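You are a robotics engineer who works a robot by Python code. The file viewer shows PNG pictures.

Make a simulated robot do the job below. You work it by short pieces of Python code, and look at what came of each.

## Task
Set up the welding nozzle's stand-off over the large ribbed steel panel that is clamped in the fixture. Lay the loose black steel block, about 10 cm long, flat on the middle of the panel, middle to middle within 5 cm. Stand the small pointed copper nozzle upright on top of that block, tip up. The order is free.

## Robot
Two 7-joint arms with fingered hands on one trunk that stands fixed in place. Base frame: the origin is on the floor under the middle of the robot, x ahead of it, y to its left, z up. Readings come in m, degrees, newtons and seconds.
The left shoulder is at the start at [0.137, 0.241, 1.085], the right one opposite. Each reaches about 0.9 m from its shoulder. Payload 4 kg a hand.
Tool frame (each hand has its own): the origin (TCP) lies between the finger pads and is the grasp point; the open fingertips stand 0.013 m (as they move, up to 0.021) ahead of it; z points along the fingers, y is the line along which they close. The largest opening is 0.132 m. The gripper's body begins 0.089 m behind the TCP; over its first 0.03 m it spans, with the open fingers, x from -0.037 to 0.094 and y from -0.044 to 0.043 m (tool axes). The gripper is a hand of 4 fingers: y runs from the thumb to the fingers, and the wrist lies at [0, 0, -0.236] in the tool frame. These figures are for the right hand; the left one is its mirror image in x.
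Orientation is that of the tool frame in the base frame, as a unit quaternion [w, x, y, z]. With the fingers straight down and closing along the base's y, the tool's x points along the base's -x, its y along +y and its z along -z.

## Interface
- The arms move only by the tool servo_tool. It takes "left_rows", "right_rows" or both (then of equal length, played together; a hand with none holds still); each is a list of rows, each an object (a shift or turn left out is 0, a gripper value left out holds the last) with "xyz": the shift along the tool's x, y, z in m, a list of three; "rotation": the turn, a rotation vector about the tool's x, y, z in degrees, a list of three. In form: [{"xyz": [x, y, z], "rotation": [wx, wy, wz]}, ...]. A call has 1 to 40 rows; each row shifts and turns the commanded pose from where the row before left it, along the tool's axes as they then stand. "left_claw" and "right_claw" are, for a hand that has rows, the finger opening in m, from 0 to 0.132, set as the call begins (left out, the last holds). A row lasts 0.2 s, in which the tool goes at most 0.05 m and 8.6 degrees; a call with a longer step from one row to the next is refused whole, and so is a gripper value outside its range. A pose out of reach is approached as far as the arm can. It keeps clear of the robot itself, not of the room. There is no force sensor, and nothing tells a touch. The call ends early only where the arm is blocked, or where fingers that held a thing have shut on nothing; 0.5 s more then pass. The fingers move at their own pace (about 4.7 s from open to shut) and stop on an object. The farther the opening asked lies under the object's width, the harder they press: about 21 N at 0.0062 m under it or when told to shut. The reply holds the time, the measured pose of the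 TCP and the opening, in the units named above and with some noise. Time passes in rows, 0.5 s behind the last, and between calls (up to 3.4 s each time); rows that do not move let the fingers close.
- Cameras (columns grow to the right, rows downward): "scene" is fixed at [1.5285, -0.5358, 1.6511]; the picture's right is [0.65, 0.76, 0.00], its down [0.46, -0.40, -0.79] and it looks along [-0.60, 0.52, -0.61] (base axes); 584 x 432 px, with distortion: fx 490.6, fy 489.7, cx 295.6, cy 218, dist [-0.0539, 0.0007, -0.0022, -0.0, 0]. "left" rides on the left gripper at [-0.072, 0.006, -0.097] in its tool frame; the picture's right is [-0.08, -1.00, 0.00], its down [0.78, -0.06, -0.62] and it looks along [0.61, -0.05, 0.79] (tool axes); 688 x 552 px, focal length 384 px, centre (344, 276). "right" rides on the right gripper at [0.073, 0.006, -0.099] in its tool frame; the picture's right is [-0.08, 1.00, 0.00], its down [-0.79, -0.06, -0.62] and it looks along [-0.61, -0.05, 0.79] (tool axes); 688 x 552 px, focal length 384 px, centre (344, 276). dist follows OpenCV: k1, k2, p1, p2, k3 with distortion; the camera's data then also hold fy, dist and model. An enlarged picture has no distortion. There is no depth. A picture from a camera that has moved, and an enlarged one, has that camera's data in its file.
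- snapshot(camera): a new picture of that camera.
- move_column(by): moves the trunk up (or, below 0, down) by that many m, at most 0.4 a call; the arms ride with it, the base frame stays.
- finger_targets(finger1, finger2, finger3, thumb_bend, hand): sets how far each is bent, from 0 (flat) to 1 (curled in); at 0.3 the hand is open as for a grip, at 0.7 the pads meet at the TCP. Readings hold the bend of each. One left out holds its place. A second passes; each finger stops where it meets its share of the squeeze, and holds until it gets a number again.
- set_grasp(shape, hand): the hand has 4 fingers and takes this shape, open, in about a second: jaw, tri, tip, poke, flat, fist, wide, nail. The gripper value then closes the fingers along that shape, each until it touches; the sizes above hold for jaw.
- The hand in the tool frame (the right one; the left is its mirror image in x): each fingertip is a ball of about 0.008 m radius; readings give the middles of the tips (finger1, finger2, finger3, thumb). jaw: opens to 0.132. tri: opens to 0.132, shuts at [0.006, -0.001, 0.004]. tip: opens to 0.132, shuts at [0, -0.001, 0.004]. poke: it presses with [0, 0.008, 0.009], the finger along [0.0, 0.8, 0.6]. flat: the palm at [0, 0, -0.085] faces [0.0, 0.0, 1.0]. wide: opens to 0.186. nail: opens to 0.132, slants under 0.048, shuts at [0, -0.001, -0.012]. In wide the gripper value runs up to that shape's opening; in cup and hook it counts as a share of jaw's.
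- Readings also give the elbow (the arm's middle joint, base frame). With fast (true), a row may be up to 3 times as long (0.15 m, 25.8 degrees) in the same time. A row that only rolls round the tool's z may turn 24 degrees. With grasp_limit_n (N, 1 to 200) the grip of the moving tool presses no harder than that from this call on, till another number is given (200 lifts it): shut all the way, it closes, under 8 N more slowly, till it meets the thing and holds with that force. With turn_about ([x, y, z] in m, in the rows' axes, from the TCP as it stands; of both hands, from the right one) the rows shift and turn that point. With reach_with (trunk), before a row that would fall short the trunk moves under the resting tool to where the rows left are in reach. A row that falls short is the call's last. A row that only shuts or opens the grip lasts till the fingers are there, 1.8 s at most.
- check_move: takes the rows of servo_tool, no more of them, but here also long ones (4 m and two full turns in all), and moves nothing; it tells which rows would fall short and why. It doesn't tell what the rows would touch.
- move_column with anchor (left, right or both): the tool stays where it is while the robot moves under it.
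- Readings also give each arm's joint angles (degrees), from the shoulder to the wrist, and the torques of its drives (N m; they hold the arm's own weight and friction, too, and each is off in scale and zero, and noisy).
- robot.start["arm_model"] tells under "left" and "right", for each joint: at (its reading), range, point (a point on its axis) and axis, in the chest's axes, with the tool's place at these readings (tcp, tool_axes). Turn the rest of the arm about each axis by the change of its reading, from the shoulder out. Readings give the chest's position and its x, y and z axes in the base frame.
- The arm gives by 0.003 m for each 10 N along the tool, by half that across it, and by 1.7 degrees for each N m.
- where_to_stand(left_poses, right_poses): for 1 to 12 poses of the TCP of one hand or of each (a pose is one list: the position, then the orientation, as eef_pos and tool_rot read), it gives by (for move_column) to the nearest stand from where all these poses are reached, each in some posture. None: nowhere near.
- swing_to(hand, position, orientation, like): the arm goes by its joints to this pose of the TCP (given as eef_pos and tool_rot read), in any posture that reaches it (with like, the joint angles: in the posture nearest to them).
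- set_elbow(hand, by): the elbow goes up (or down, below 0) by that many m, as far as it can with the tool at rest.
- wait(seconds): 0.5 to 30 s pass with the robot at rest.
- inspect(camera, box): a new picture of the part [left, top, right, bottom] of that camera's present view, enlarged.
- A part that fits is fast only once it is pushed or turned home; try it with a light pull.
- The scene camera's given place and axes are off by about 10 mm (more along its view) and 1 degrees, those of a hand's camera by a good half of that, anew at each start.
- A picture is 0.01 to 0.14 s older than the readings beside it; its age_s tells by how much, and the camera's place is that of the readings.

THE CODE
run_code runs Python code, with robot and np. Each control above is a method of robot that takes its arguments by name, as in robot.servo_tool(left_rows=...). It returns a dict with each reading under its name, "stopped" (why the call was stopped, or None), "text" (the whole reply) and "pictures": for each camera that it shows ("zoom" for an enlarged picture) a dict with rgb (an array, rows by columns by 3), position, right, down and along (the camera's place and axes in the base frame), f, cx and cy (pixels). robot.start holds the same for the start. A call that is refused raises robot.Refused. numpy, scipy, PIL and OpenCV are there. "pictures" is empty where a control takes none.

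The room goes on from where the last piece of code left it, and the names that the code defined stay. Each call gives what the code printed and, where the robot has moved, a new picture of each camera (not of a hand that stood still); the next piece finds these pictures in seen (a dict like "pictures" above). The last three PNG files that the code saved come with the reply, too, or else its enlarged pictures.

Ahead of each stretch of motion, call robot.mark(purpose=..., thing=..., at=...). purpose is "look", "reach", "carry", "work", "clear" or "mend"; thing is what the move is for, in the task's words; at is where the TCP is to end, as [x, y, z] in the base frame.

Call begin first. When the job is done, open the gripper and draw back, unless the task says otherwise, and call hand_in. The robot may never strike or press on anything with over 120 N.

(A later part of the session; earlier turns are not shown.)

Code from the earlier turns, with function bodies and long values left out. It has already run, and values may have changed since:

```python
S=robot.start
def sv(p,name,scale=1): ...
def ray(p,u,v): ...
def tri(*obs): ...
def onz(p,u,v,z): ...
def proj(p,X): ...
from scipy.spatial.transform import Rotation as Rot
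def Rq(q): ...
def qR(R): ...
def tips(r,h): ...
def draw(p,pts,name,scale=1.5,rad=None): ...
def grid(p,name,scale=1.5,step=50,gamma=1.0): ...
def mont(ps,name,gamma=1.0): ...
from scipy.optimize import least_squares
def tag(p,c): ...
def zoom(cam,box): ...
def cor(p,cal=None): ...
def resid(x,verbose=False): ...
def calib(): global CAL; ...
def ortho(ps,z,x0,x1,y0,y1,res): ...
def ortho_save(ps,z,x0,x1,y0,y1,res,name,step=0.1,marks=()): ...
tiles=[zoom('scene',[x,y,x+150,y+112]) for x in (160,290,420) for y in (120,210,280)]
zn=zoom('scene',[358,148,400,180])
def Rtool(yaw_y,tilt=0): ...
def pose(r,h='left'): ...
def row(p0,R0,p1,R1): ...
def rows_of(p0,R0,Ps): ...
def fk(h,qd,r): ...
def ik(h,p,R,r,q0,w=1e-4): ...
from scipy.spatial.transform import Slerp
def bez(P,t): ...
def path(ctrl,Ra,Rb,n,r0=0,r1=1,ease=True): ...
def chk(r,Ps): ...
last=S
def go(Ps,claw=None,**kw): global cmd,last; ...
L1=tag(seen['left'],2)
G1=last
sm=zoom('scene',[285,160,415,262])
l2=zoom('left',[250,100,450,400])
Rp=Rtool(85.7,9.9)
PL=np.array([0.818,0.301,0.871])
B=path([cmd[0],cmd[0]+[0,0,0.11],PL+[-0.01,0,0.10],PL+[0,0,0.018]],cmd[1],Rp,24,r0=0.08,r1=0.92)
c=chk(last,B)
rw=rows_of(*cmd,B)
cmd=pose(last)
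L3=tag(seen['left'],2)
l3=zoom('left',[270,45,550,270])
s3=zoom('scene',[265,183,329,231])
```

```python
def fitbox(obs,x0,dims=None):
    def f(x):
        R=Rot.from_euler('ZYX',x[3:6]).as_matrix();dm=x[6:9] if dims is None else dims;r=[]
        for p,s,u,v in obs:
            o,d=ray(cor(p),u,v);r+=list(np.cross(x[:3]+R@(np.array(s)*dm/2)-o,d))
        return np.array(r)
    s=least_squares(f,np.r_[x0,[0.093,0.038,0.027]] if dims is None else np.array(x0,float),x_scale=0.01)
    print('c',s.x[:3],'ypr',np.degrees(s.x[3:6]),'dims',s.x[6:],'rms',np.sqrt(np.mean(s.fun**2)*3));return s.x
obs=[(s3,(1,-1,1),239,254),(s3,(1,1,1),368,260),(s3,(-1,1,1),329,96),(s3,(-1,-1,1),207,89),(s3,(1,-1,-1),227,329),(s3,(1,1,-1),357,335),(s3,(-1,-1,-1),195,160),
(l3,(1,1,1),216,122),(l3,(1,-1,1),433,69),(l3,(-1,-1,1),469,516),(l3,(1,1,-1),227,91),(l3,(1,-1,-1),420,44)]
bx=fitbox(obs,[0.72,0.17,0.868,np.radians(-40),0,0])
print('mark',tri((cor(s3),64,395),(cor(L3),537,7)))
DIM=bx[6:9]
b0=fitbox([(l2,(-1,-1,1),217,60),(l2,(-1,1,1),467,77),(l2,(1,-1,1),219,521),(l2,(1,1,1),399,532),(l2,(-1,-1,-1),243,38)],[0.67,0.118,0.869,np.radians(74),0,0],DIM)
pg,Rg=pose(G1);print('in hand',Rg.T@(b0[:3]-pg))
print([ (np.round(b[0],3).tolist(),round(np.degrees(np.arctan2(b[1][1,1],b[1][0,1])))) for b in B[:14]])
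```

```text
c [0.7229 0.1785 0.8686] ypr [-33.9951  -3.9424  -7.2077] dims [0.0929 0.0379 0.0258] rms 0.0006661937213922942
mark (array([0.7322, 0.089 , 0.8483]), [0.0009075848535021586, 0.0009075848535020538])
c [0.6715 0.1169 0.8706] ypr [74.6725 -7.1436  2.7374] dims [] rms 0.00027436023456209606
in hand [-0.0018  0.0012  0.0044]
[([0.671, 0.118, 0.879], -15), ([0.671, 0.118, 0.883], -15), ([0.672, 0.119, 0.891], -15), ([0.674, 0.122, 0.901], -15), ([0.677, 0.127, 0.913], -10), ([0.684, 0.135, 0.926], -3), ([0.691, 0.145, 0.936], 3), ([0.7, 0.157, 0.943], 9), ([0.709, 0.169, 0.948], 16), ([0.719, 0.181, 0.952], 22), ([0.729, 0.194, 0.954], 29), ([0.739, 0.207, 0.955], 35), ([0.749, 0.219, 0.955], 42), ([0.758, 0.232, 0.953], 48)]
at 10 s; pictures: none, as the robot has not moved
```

```python
Rblk=Rot.from_euler('ZYX',[-34.0,-3.9,-4.5],degrees=True).as_matrix()
Rg2=Rblk@Rtool(90,6.5)
G2=bx[:3]-0.0045*Rg2[:,2]+[0,0,0.0003]
print(G2,[(G2+Rg2@np.array(t)) for t in ([-0.023,0.04,0.005],[0.023,0.04,0.005],[0,-0.041,0.004])])
A=path([cmd[0],G2-0.075*Rg2[:,2],G2-0.06*Rg2[:,2],G2],cmd[1],Rg2,11,r1=0.6)
print([np.round(a[0],3).tolist() for a in A])
c=chk(last,A+[(G2+[0,0,0.025],Rg2),(PL+[0,0,0.025],Rtool(85.7,6.5)),(PL,Rtool(85.7,6.5))]);print(c)
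if c.startswith('every'):
    robot.mark(purpose='mend',thing='black steel block',at=G2.tolist())
    go(A,claw=0.062)
    go([(G2,Rg2)]*9,claw=0.0)
    print(last['left_bend'],last['left_joint torques'])
```

```text
[0.7224 0.1792 0.8733] [array([0.7643, 0.1989, 0.8694]), array([0.7266, 0.2238, 0.8612]), array([0.6998, 0.1448, 0.8726])]
[[0.741, 0.211, 0.952], [0.736, 0.207, 0.95], [0.727, 0.2, 0.946], [0.721, 0.194, 0.938], [0.719, 0.19, 0.928], [0.719, 0.187, 0.917], [0.719, 0.185, 0.905], [0.72, 0.183, 0.894], [0.721, 0.181, 0.883], [0.722, 0.18, 0.876], [0.722, 0.179, 0.873]]
every row is in reach
stopped None t 12.6 pos [0.7209 0.1787 0.8751] err [-0.0015 -0.0005  0.0018] [-0.0319 -0.0942 -0.007 ] open 0.0615
tips [[-0.0234, 0.0391, 0.0054], [0.0002, 0.0388, 0.0049], [0.0239, 0.0391, 0.0047], [0.0002, -0.0396, 0.0038]] q [147.8, -10.3, -10.2, 75.6, 31.4, -50.4, 38.9] chest [0.1197, 0.0005, 1.0917]
stopped None t 15.8 pos [0.7212 0.1791 0.8746] err [-0.0012 -0.0001  0.0013] [-0.0651 -0.2033  0.0003] open 0.0355
tips [[-0.0228, 0.0266, 0.0049], [0.0003, 0.0258, 0.0042], [0.0237, 0.0264, 0.0049], [-0.0005, -0.027, 0.0032]] q [147.8, -10.3, -10.2, 75.7, 31.4, -50.2, 38.9] chest [0.1199, 0.0007, 1.0917]
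[0.59, 0.59, 0.59, 0.6] [21.76, 0.69, -0.2, -5.2, 0.41, -0.21, 0.05]
at 16 s; pictures: scene, left
```

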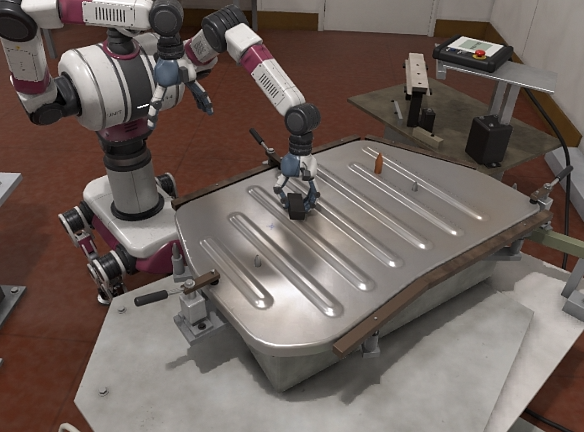

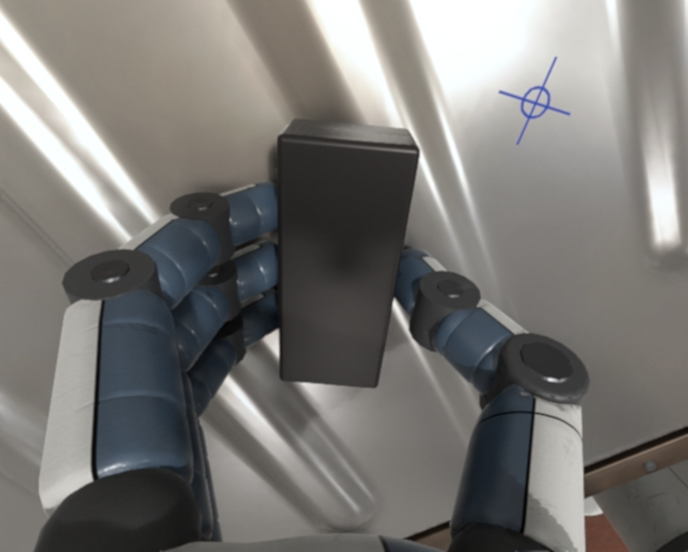

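```python
G2r=last
l4=zoom('left',[250,100,450,400]);s4=zoom('scene',[265,183,329,231])
grid(l4,'a.png',1.5,gamma=0.7);grid(s4,'b.png',2,gamma=0.7)
```

```text
at 16 s; pictures: a.png, b.png
```

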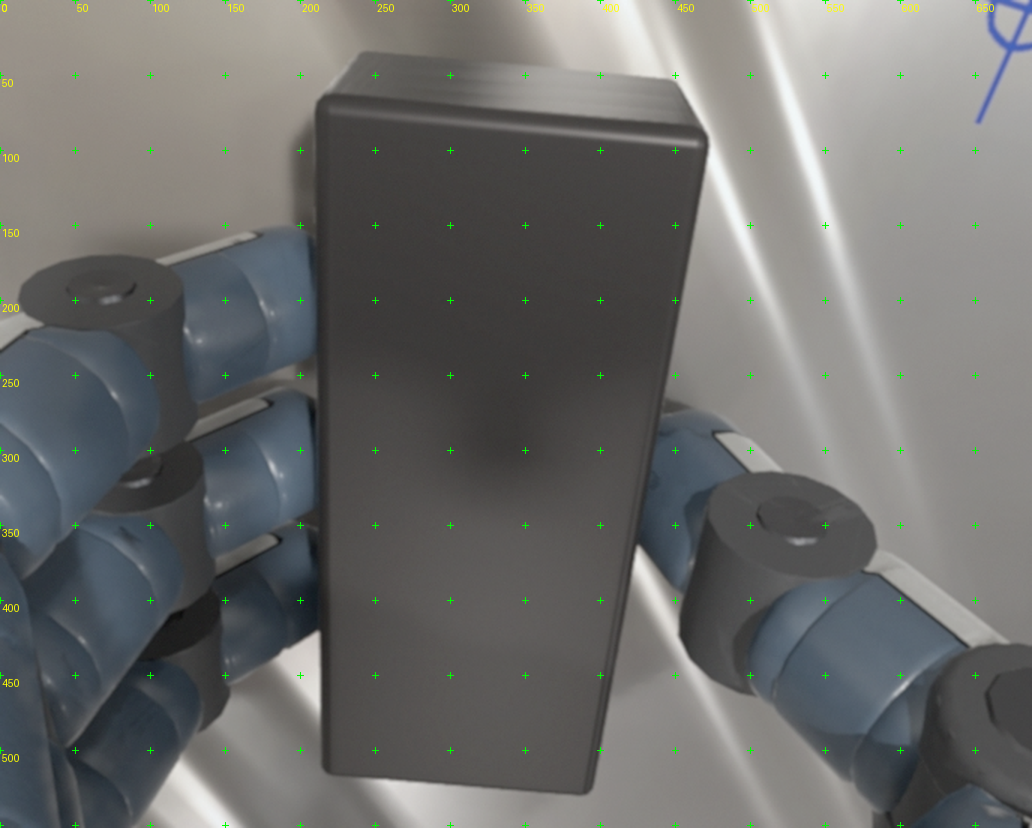

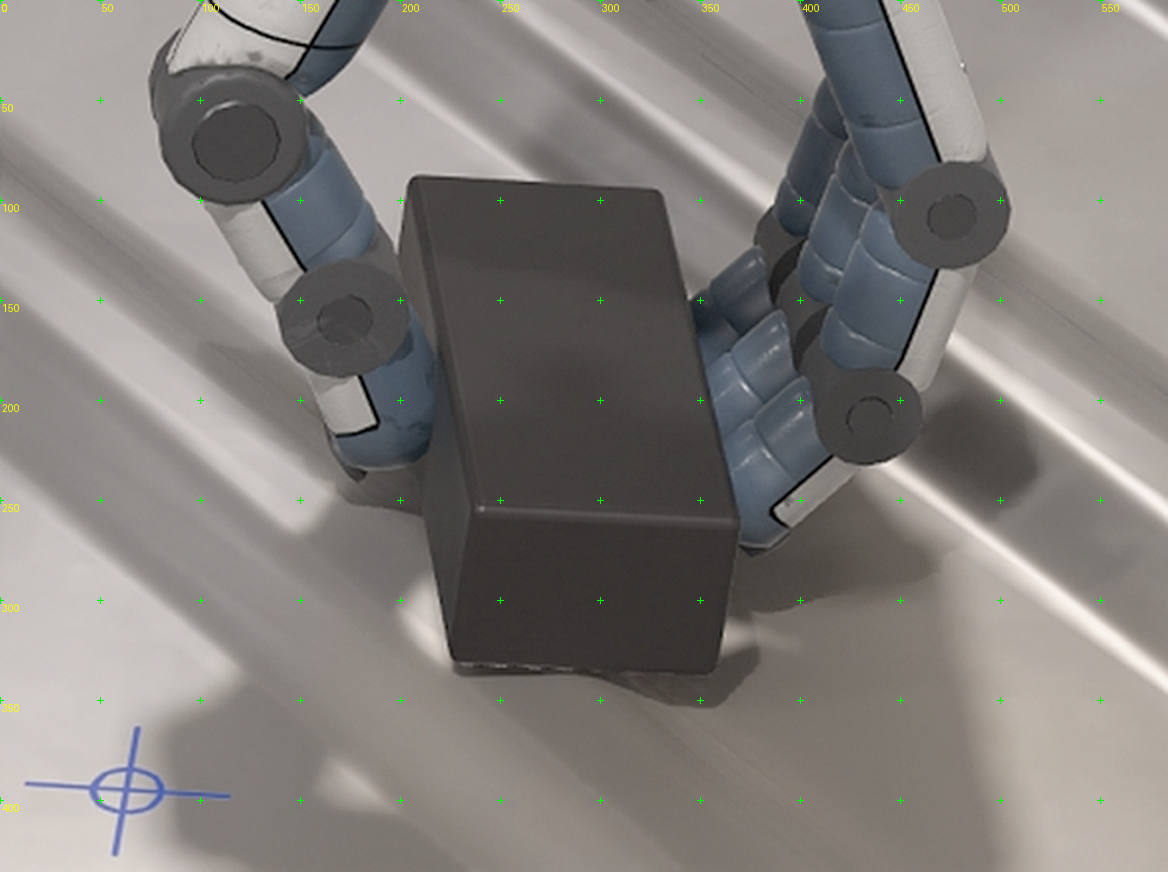

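```python
RB=Rot.from_euler('ZYX',bx[3:6]).as_matrix()
relR=RB.T@cmd[1];relp=RB.T@(cmd[0]-bx[:3])
RT=Rot.from_euler('z',-4.3,degrees=True).as_matrix();CT=np.array([0.818,0.301,0.8632])
c0=bx[:3];c1=CT+[0,0,0.006];h=0.890
ctrl=[c0,[c0[0],c0[1],h],[c0[0],c0[1],h],[c1[0],c1[1],h],[c1[0],c1[1],h],c1]
us=[0.06,0.14,0.23,0.31,0.375,0.435,0.5,0.565,0.625,0.69,0.76,0.84,0.93,1.0]
sl=Slerp([0,1],Rot.from_matrix([RB,RT]));B=[]
for u in us:
    c=bez(ctrl,u);R=sl(np.clip((u-0.06)/0.70,0,1)).as_matrix();B.append((c+R@relp,R@relR));print(np.round(c,4))
c=chk(last,B);print(c)
if c.startswith('every'):
    robot.mark(purpose='carry',thing='black steel block',at=(CT+RT@relp).tolist())
    go(B);print(last['left_joint torques'])
    l5=zoom('left',[250,100,450,400]);u,v=proj(cor(S['pictures']['scene']),CT);s5=zoom('scene',[u-32,v-26,u+32,v+22])
    grid(l5,'a.png',1.5,gamma=0.7);grid(s5,'b.png',2,gamma=0.7)
```

```text
[0.7231 0.1787 0.8743]
[0.725  0.1812 0.8799]
[0.7309 0.1887 0.8842]
[0.7397 0.2001 0.8866]
[0.7491 0.2122 0.8878]
[0.759  0.225  0.8884]
[0.7705 0.2397 0.8887]
[0.7819 0.2545 0.8885]
[0.7918 0.2673 0.8879]
[0.8012 0.2794 0.8867]
[0.8091 0.2896 0.8847]
[0.815  0.2971 0.8813]
[0.8177 0.3006 0.8755]
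[0.818  0.301  0.8692]
every row is in reach
stopped None t 19.2 pos [0.8164 0.3019 0.8741] err [-0.0011  0.0011  0.0001] [0.0644 0.124  0.14  ] open 0.0354
tips [[-0.0228, 0.0266, 0.0049], [0.0003, 0.0258, 0.0042], [0.0237, 0.0264, 0.0049], [-0.0005, -0.027, 0.0032]] q [124.4, -2.0, -27.7, 28.8, 26.9, -72.1, 74.2] chest [0.1202, 0.0007, 1.0917]
[29.43, -1.13, -1.45, -7.19, -0.15, 0.44, 0.08]
at 19 s; pictures: scene, left, a.png, b.png
```

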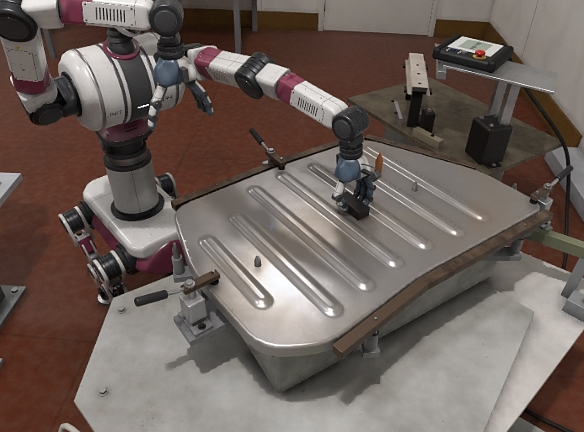

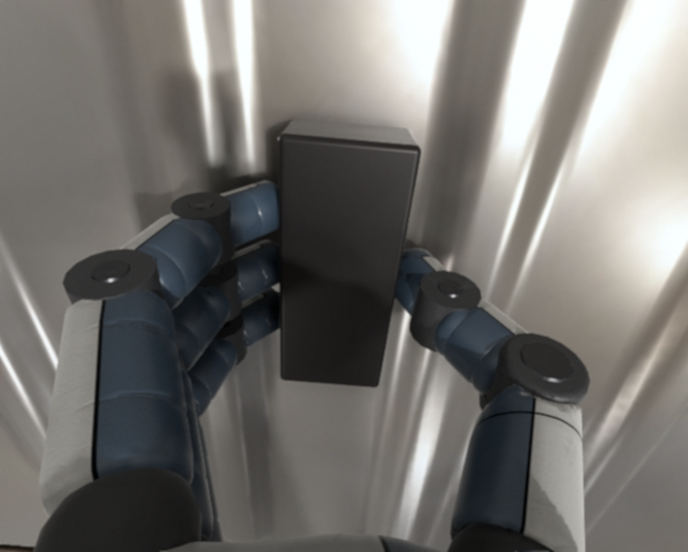

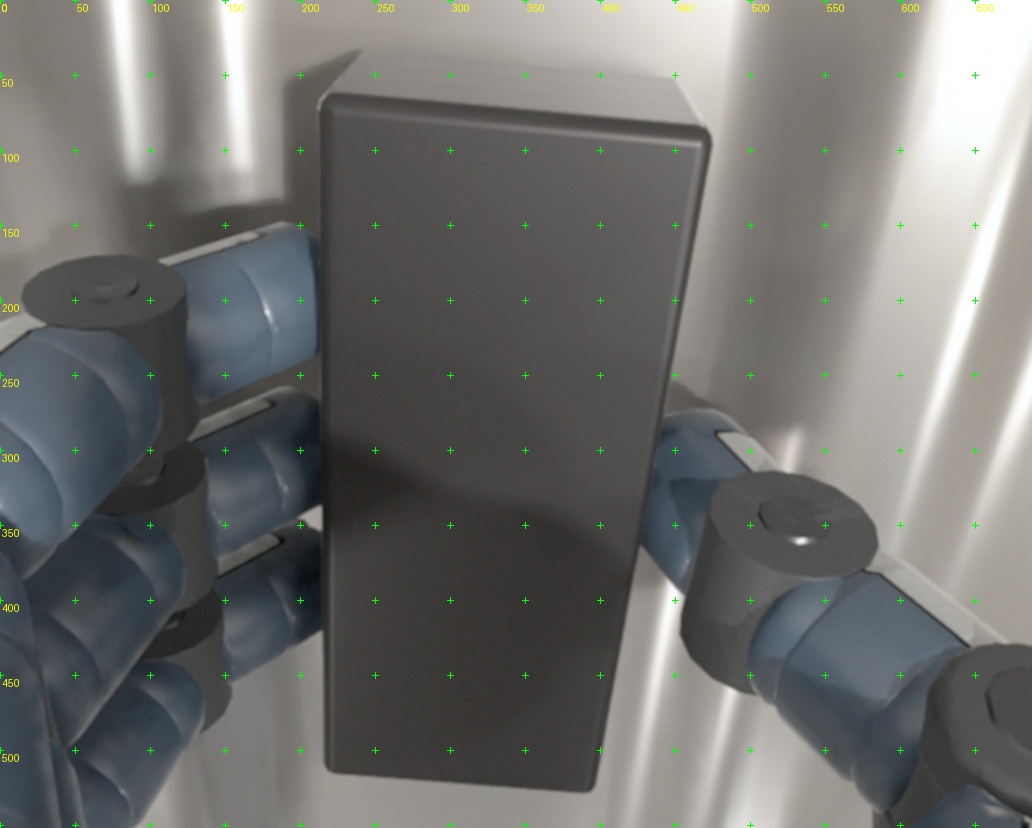

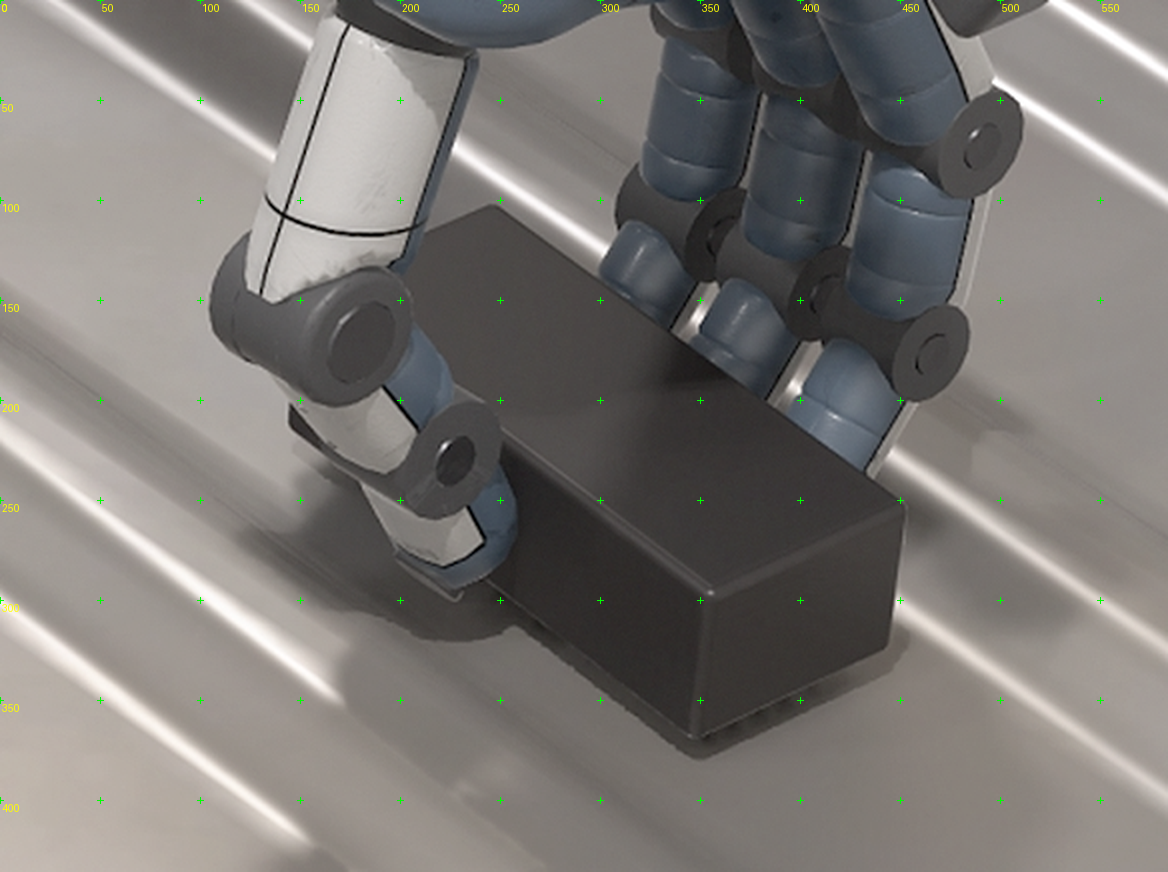

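```python
go([(cmd[0]+[0,0,-0.004],cmd[1]),(cmd[0]+[0,0,-0.0065],cmd[1])]);print(last['left_joint torques'])
robot.mark(purpose='clear',thing='black steel block',at=(cmd[0]+[0,0,0.04]).tolist())
go([cmd],claw=0.047)
NB=onz(cor(zn),272,330,0.8497);print(NB)
Rn=Rtool(88,12)
GN=NB+[0,0,0.0345]-0.0045*Rn[:,2]
hov=GN+[-0.004,0,0.055]
A=path([cmd[0],cmd[0]+[-0.004,0,0.085],cmd[0]+[-0.03,0.02,0.10],hov+[0,-0.01,0.045],hov],cmd[1],Rn,16,r0=0.08,r1=0.5)
print([np.round(a[0],3).tolist() for a in A])
c=chk(last,A);print(c)
if c.startswith('every') and last['left_opening']>0.043:
    robot.mark(purpose='reach',thing='copper nozzle',at=GN.tolist())
    go(A,claw=0.056)
```

```text
stopped None t 20.0 pos [0.8181 0.3001 0.8683] err [ 0.0006 -0.0007  0.0008] [0.0709 0.1215 0.2543] open 0.0354
tips [[-0.0228, 0.0266, 0.0049], [0.0003, 0.0258, 0.0042], [0.0237, 0.0264, 0.0049], [-0.0005, -0.027, 0.0032]] q [123.8, -2.0, -27.6, 28.6, 26.9, -71.6, 74.3] chest [0.1198, 0.0006, 1.0919]
[27.07, -1.18, -0.84, -6.0, 0.03, 0.15, -0.01]
stopped None t 21.2 pos [0.8167 0.3006 0.8662] err [-0.0008 -0.0002 -0.0013] [0.0709 0.1215 0.2543] open 0.0456
tips [[-0.0229, 0.0309, 0.0053], [-0.0001, 0.0313, 0.0045], [0.0229, 0.0313, 0.0053], [-0.0004, -0.0313, 0.003]] q [123.5, -1.9, -27.6, 28.3, 26.8, -71.7, 74.3] chest [0.1196, 0.0006, 1.0918]
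[0.7299 0.5061 0.8497]
[[0.817, 0.301, 0.871], [0.817, 0.301, 0.881], [0.815, 0.302, 0.897], [0.809, 0.308, 0.919], [0.801, 0.32, 0.937], [0.792, 0.338, 0.949], [0.782, 0.357, 0.958], [0.773, 0.378, 0.963], [0.764, 0.399, 0.966], [0.755, 0.42, 0.968], [0.747, 0.442, 0.968], [0.739, 0.464, 0.966], [0.731, 0.485, 0.962], [0.727, 0.499, 0.954], [0.725, 0.505, 0.947], [0.725, 0.506, 0.944]]
every row is in reach
stopped None t 24.7 pos [0.7245 0.5055 0.9424] err [-0.0005 -0.0006 -0.0012] [ 0.0268 -0.0602  0.072 ] open 0.0558
tips [[-0.0229, 0.0361, 0.005], [0.0003, 0.0364, 0.0039], [0.0231, 0.0362, 0.0051], [0.0004, -0.0387, 0.0043]] q [145.8, 13.5, -30.9, 57.8, 26.8, -60.5, 48.7] chest [0.1197, 0.0006, 1.0919]
at 25 s; pictures: scene, left
```

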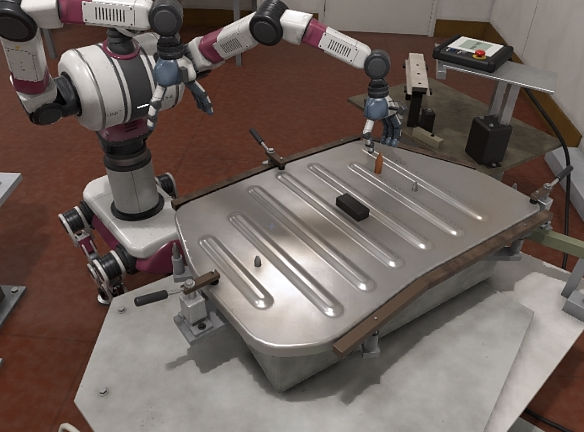

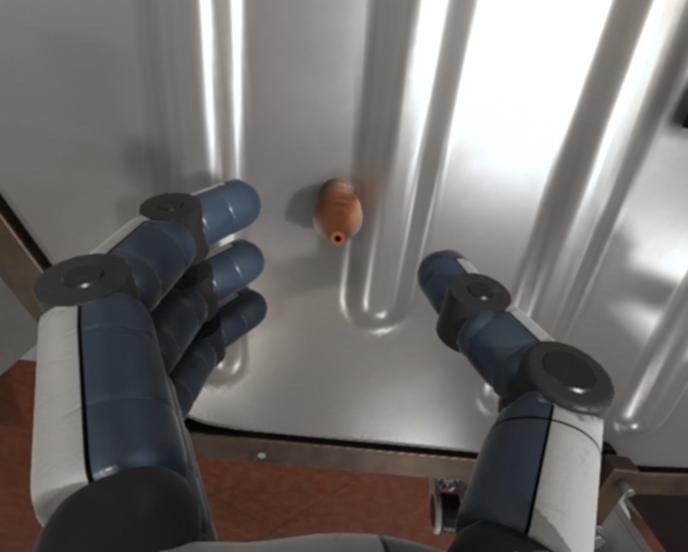

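```python
H2=last
l6=zoom('left',[280,165,395,257]);s6=zoom('scene',[352,120,420,178]);s7=zoom('scene',[u-32,v-26,u+32,v+22])
grid(l6,'a.png',1.5);draw(cor(s6),tips(last,'left'),'b.png',2,0.008);grid(s7,'c.png',2,gamma=0.7)
print(proj(cor(l6),NB+[0,0,0.068]),proj(cor(l6),NB))
```

```text
[368.3686 433.4084] [356.3167 182.8347]
at 25 s; pictures: a.png, b.png, c.png
```

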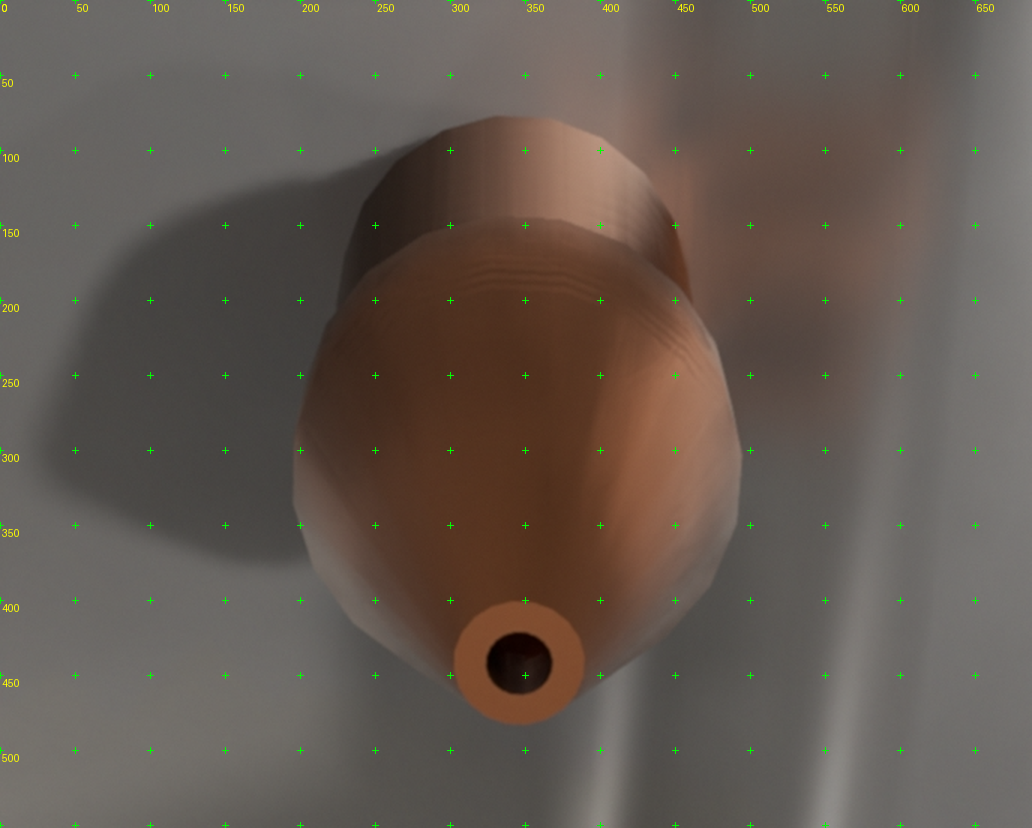

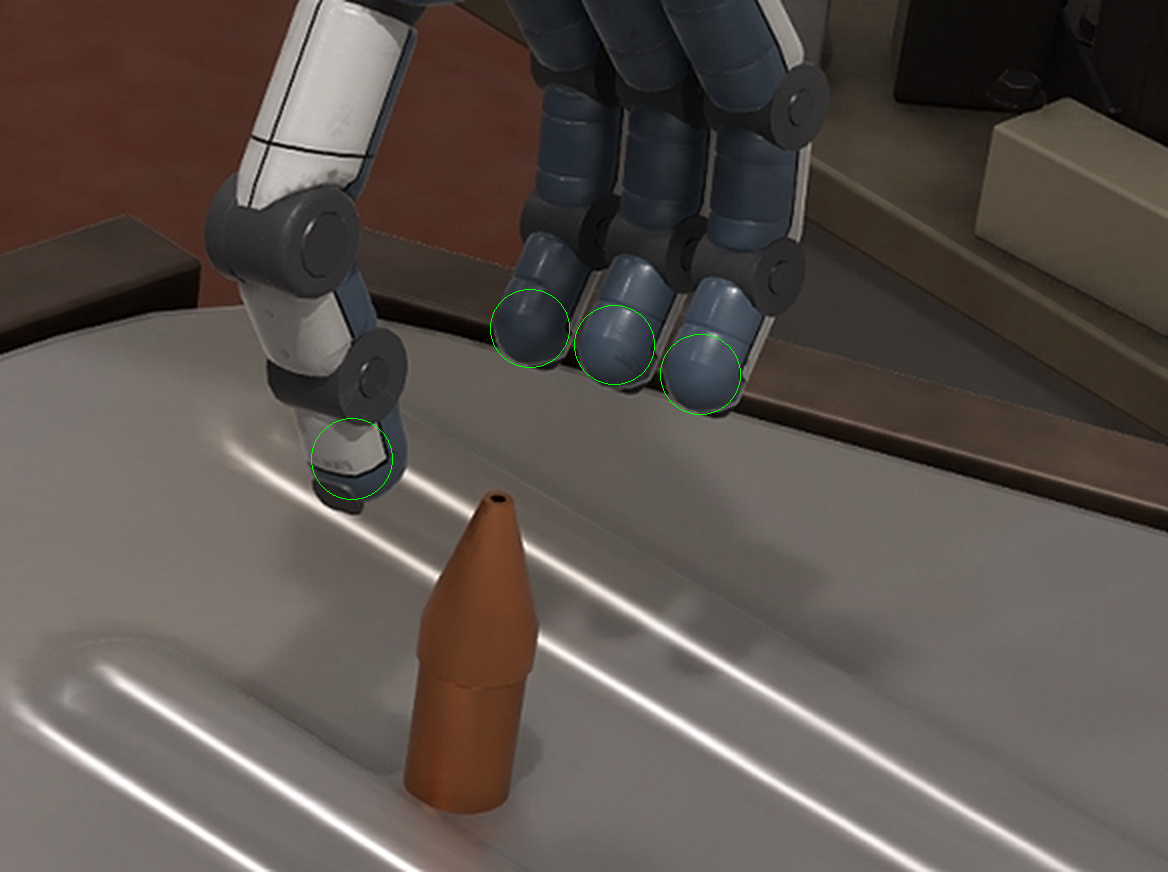

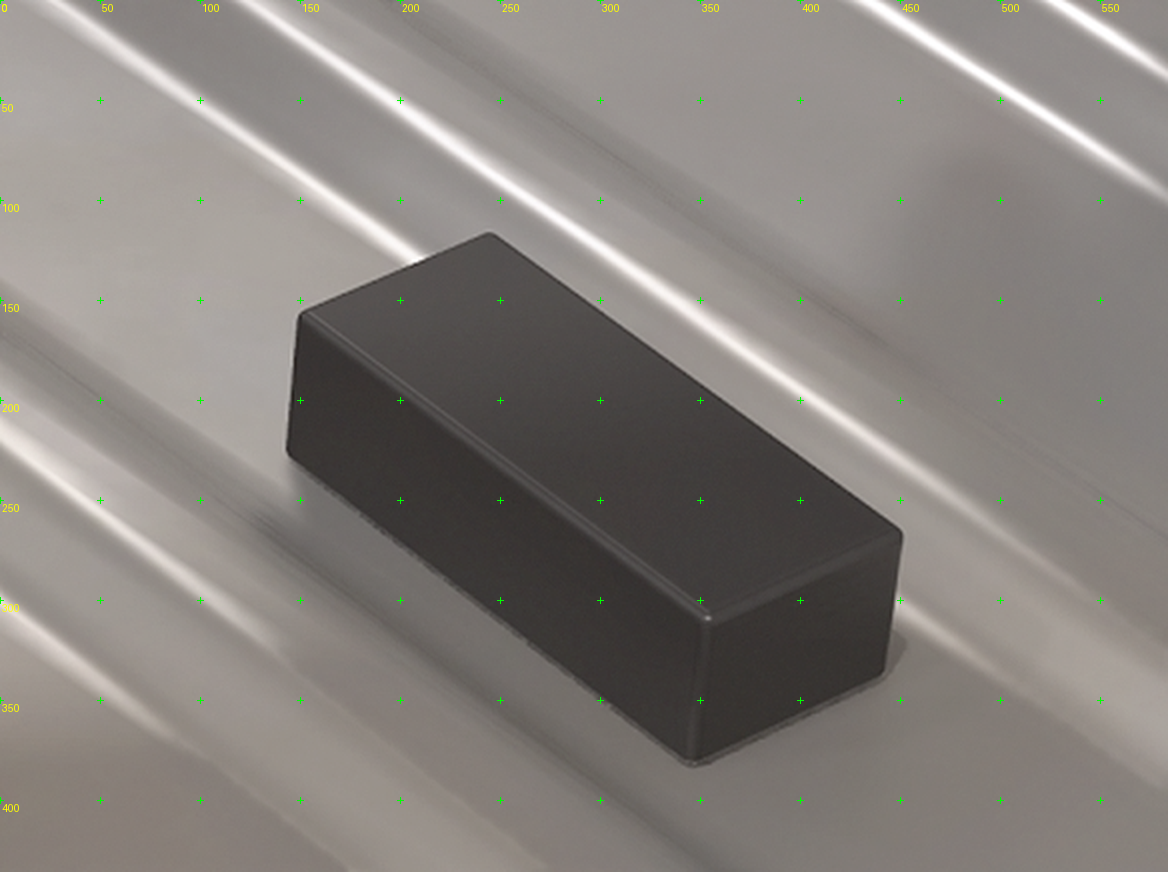

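```python
NT,e=tri((cor(l6),346,442),(cor(zn),310,69),(cor(s6),249,249));print(NT,e)
print('base',tri((cor(l6),343,186),(cor(zn),272,330)))
ob=[(s7,(1,-1,1),354,308),(s7,(1,1,1),450,267),(s7,(-1,1,1),245,117),(s7,(-1,-1,1),151,158),(s7,(1,-1,-1),347,381),(s7,(1,1,-1),441,336),(s7,(-1,-1,-1),144,226)]
bp=fitbox(ob,[0.818,0.301,0.863,0,0,0],DIM)
tp=np.array([onz(cor(p),a,b,0.8757) for p,s,a,b in ob[:4]]);print(tp,tp.mean(0))
print(robot.snapshot(camera='left')['text'][:400])
```

```text
[0.729  0.5076 0.9168] [6.319055536544329e-05, 5.4311688840987e-05, 5.7720964119871296e-05]
base (array([0.7292, 0.5073, 0.8488]), [0.0001437007834152967, 0.00014370078341533127])
c [0.8207 0.2982 0.8652] ypr [-4.8246 -0.1024 -0.3655] dims [] rms 0.00034278356434113403
[[0.8625 0.2787 0.8757]
 [0.8667 0.3153 0.8757]
 [0.7735 0.3237 0.8757]
 [0.7708 0.2858 0.8757]] [0.8184 0.3009 0.8757]
taken
at 25 s; pictures: none, as the robot has not moved
```

```python
NB=np.array([0.729,0.5075,0.849])
GN=NB+[0,0,0.034]-0.0045*Rn[:,2]
go(path([cmd[0],GN+[0.0004,0.0003,0.001]],cmd[1],Rn,6))
l7=zoom('left',[230,170,480,400]);s8=zoom('scene',[352,130,420,188])
grid(l7,'a.png',1.5);grid(s8,'b.png',2)
pm,Rm=pose(last);print(Rm.T@(NB+[0,0,0.034]-pm),proj(cor(l7),NT))
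```

```text
stopped None t 26.4 pos [0.7285 0.5081 0.8892] err [0.     0.0003 0.0008] [ 0.0268 -0.0602  0.072 ] open 0.0558
tips [[-0.0229, 0.0361, 0.005], [0.0003, 0.0364, 0.0039], [0.0231, 0.0362, 0.0051], [0.0004, -0.0387, 0.0043]] q [141.0, 14.8, -28.6, 58.4, 27.9, -55.1, 47.5] chest [0.1195, 0.0005, 1.092]
[ 0.0008 -0.0006  0.0062] [312.8467 365.2572]
at 26 s; pictures: scene, left, a.png, b.png
```

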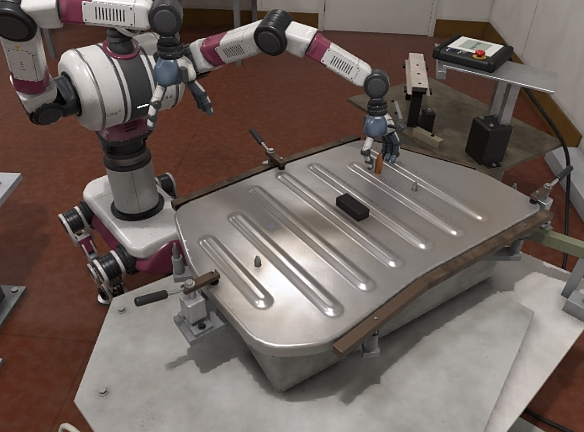

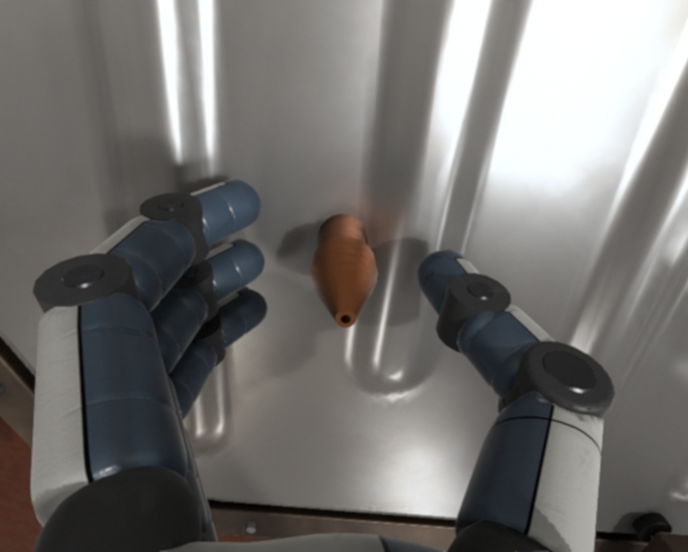

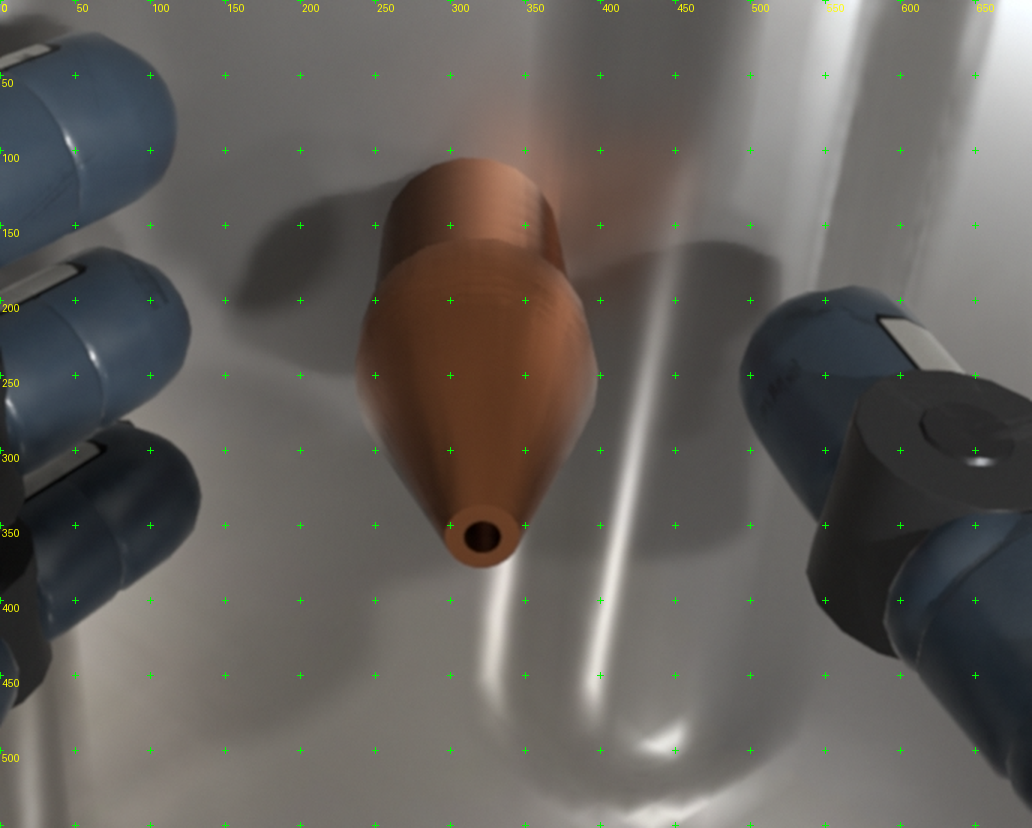

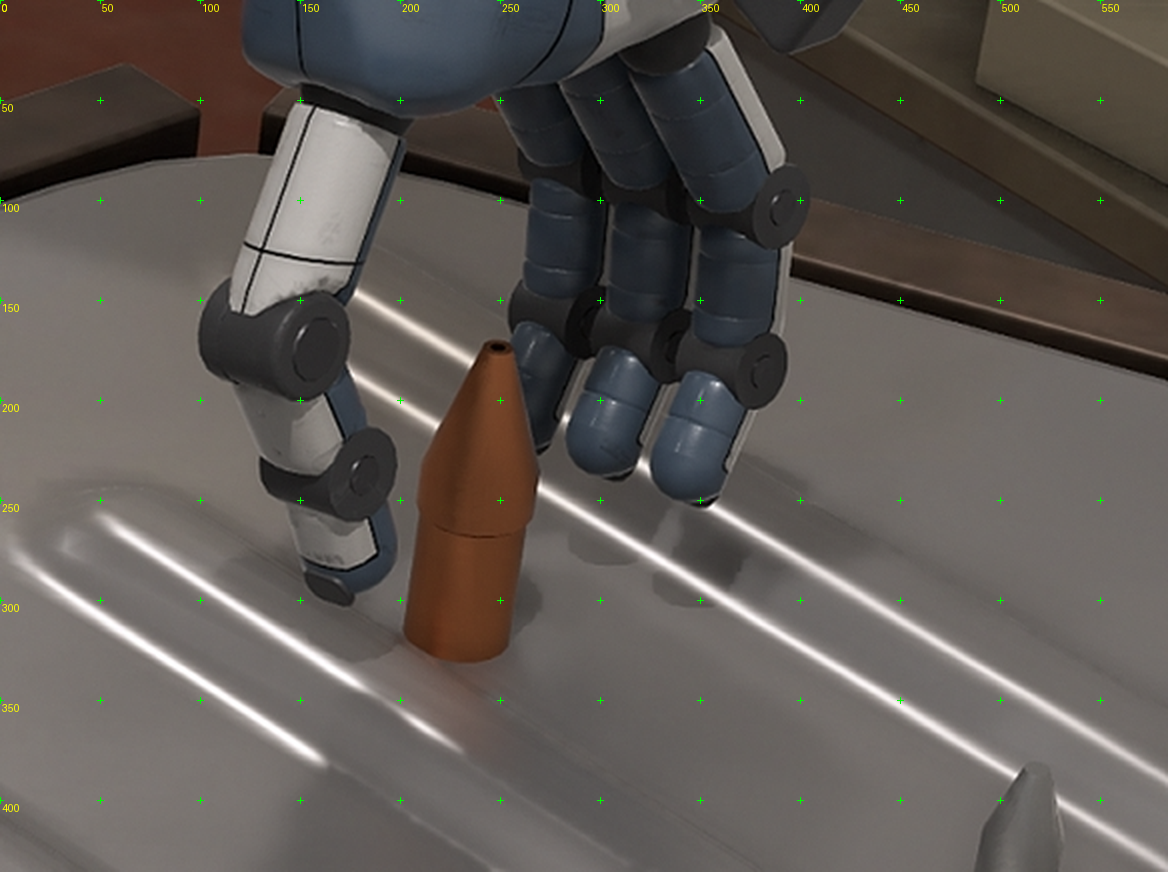

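```python
P=(cmd[0]+[0,-0.001,-0.0015],cmd[1])
go([P]*11,claw=0.0,grasp_limit_n=15)
print(last['left_bend']);N1=last
l8=zoom('left',[230,170,480,400]);s9=zoom('scene',[352,130,420,188])
grid(l8,'a.png',1.5);grid(s9,'b.png',2)
```

```text
stopped None t 29.0 pos [0.7285 0.5057 0.8857] err [ 0.     -0.0011 -0.0012] [ 0.0268 -0.0602  0.072 ] open 0.0132
tips [[-0.0227, 0.0031, 0.0025], [0.0, 0.0222, 0.0045], [0.0233, 0.0027, 0.0031], [0.0001, -0.0152, 0.0016]] q [140.9, 14.7, -28.5, 58.6, 28.0, -54.8, 47.6] chest [0.1196, 0.0005, 1.0919]
[0.72, 0.62, 0.72, 0.65]
at 29 s; pictures: scene, left, a.png, b.png
```

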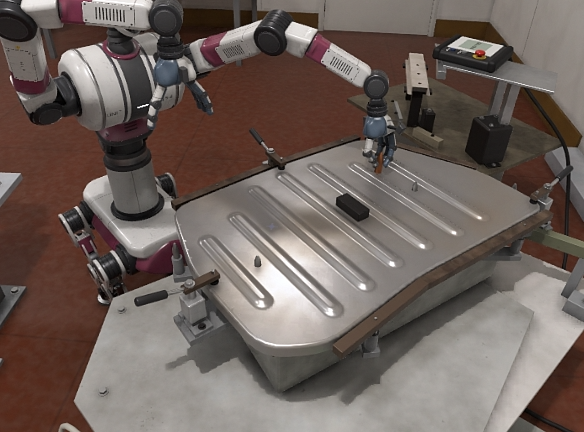

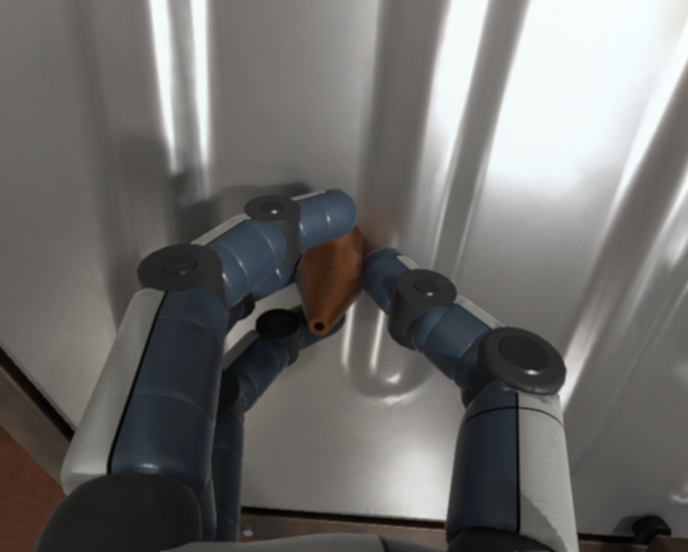

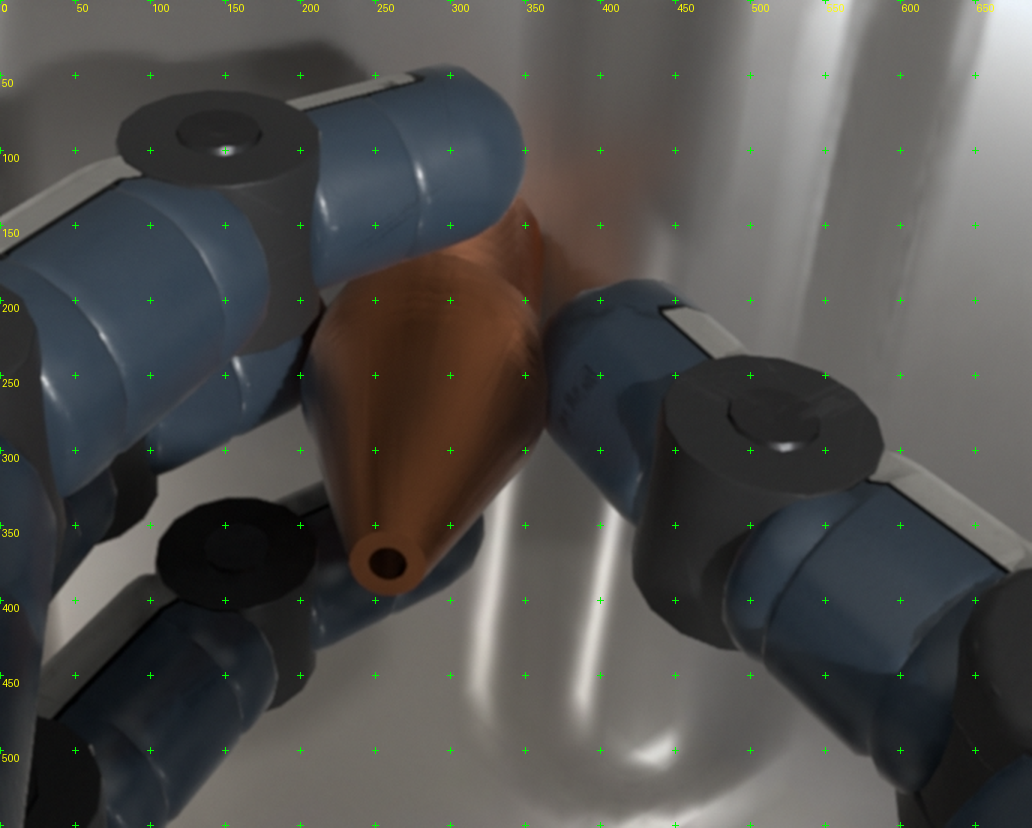

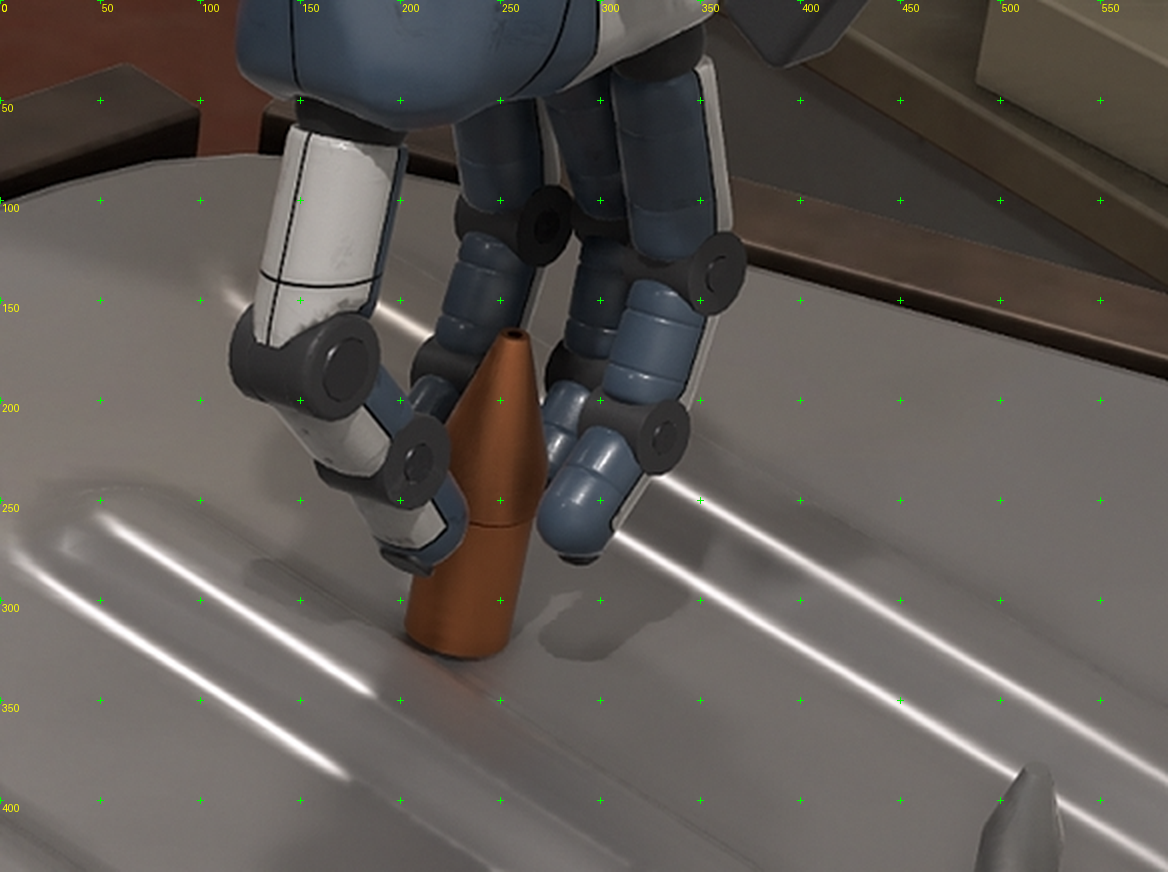

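```python
T1,e=tri((cor(l8),258,375),(cor(s9),257,167));print(T1,e)
B1=onz(cor(s9),228.5,314.5,0.8498);print(B1)
axn=(T1-B1)/np.linalg.norm(T1-B1);print(axn)
Rfix=Rot.from_rotvec(np.cross(axn,[0,0,1])).as_matrix()
pm,Rm=pose(last);base_t=Rm.T@(B1-pm)
Rn2=Rot.from_euler('z',-2,degrees=True).as_matrix()@Rfix@Rn
BT=np.array([0.8178,0.3012,0.8762])
PN=BT-Rn2@base_t;print(PN)
hov=PN+[0,0,0.009]
B=path([cmd[0],cmd[0]+[0,0,0.06],cmd[0]+[0.01,-0.02,0.06],hov+[-0.005,0.01,0.025],hov+[0,0,0.025],hov],cmd[1],Rn2,20,r0=0.08,r1=0.8)
print([np.round(a[0],3).tolist() for a in B])
c=chk(last,B+[(PN,Rn2),(PN+[-0.015,0,0.075],Rn2)]);print(c)
if c.startswith('every') and axn[2]>0.99:
    robot.mark(purpose='carry',thing='copper nozzle',at=PN.tolist())
    go(B)
    l9=zoom('left',[230,170,480,400]);s10=zoom('scene',[u-36,v-40,u+40,v+17])
    grid(l9,'a.png',1.5);grid(s10,'b.png',2,gamma=0.8)
```

```text
[0.7298 0.5117 0.9185] [0.0003734711221943834, 0.0003734711221942594]
[0.7285 0.5081 0.8498]
[0.0195 0.0517 0.9985]
[0.817  0.297  0.9119]
[[0.728, 0.507, 0.889], [0.729, 0.507, 0.895], [0.729, 0.506, 0.904], [0.731, 0.501, 0.917], [0.736, 0.489, 0.928], [0.742, 0.474, 0.935], [0.749, 0.459, 0.938], [0.756, 0.443, 0.941], [0.762, 0.427, 0.942], [0.769, 0.412, 0.943], [0.776, 0.396, 0.944], [0.782, 0.38, 0.944], [0.789, 0.364, 0.944], [0.796, 0.348, 0.943], [0.802, 0.332, 0.942], [0.809, 0.316, 0.939], [0.814, 0.304, 0.935], [0.817, 0.298, 0.929], [0.817, 0.297, 0.923], [0.817, 0.297, 0.921]]
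every row is in reach
stopped None t 33.3 pos [0.8166 0.2965 0.9214] err [-0.0004 -0.0005  0.0005] [ 0.2149 -0.3411 -0.077 ] open 0.0085
tips [[-0.0232, -0.0011, 0.0015], [0.0002, 0.022, 0.0062], [0.0224, -0.0016, 0.0019], [0.0002, -0.015, 0.0023]] q [136.5, -5.6, -25.6, 47.5, 28.5, -60.2, 69.8] chest [0.1196, 0.0005, 1.0919]
at 33 s; pictures: scene, left, a.png, b.png
```

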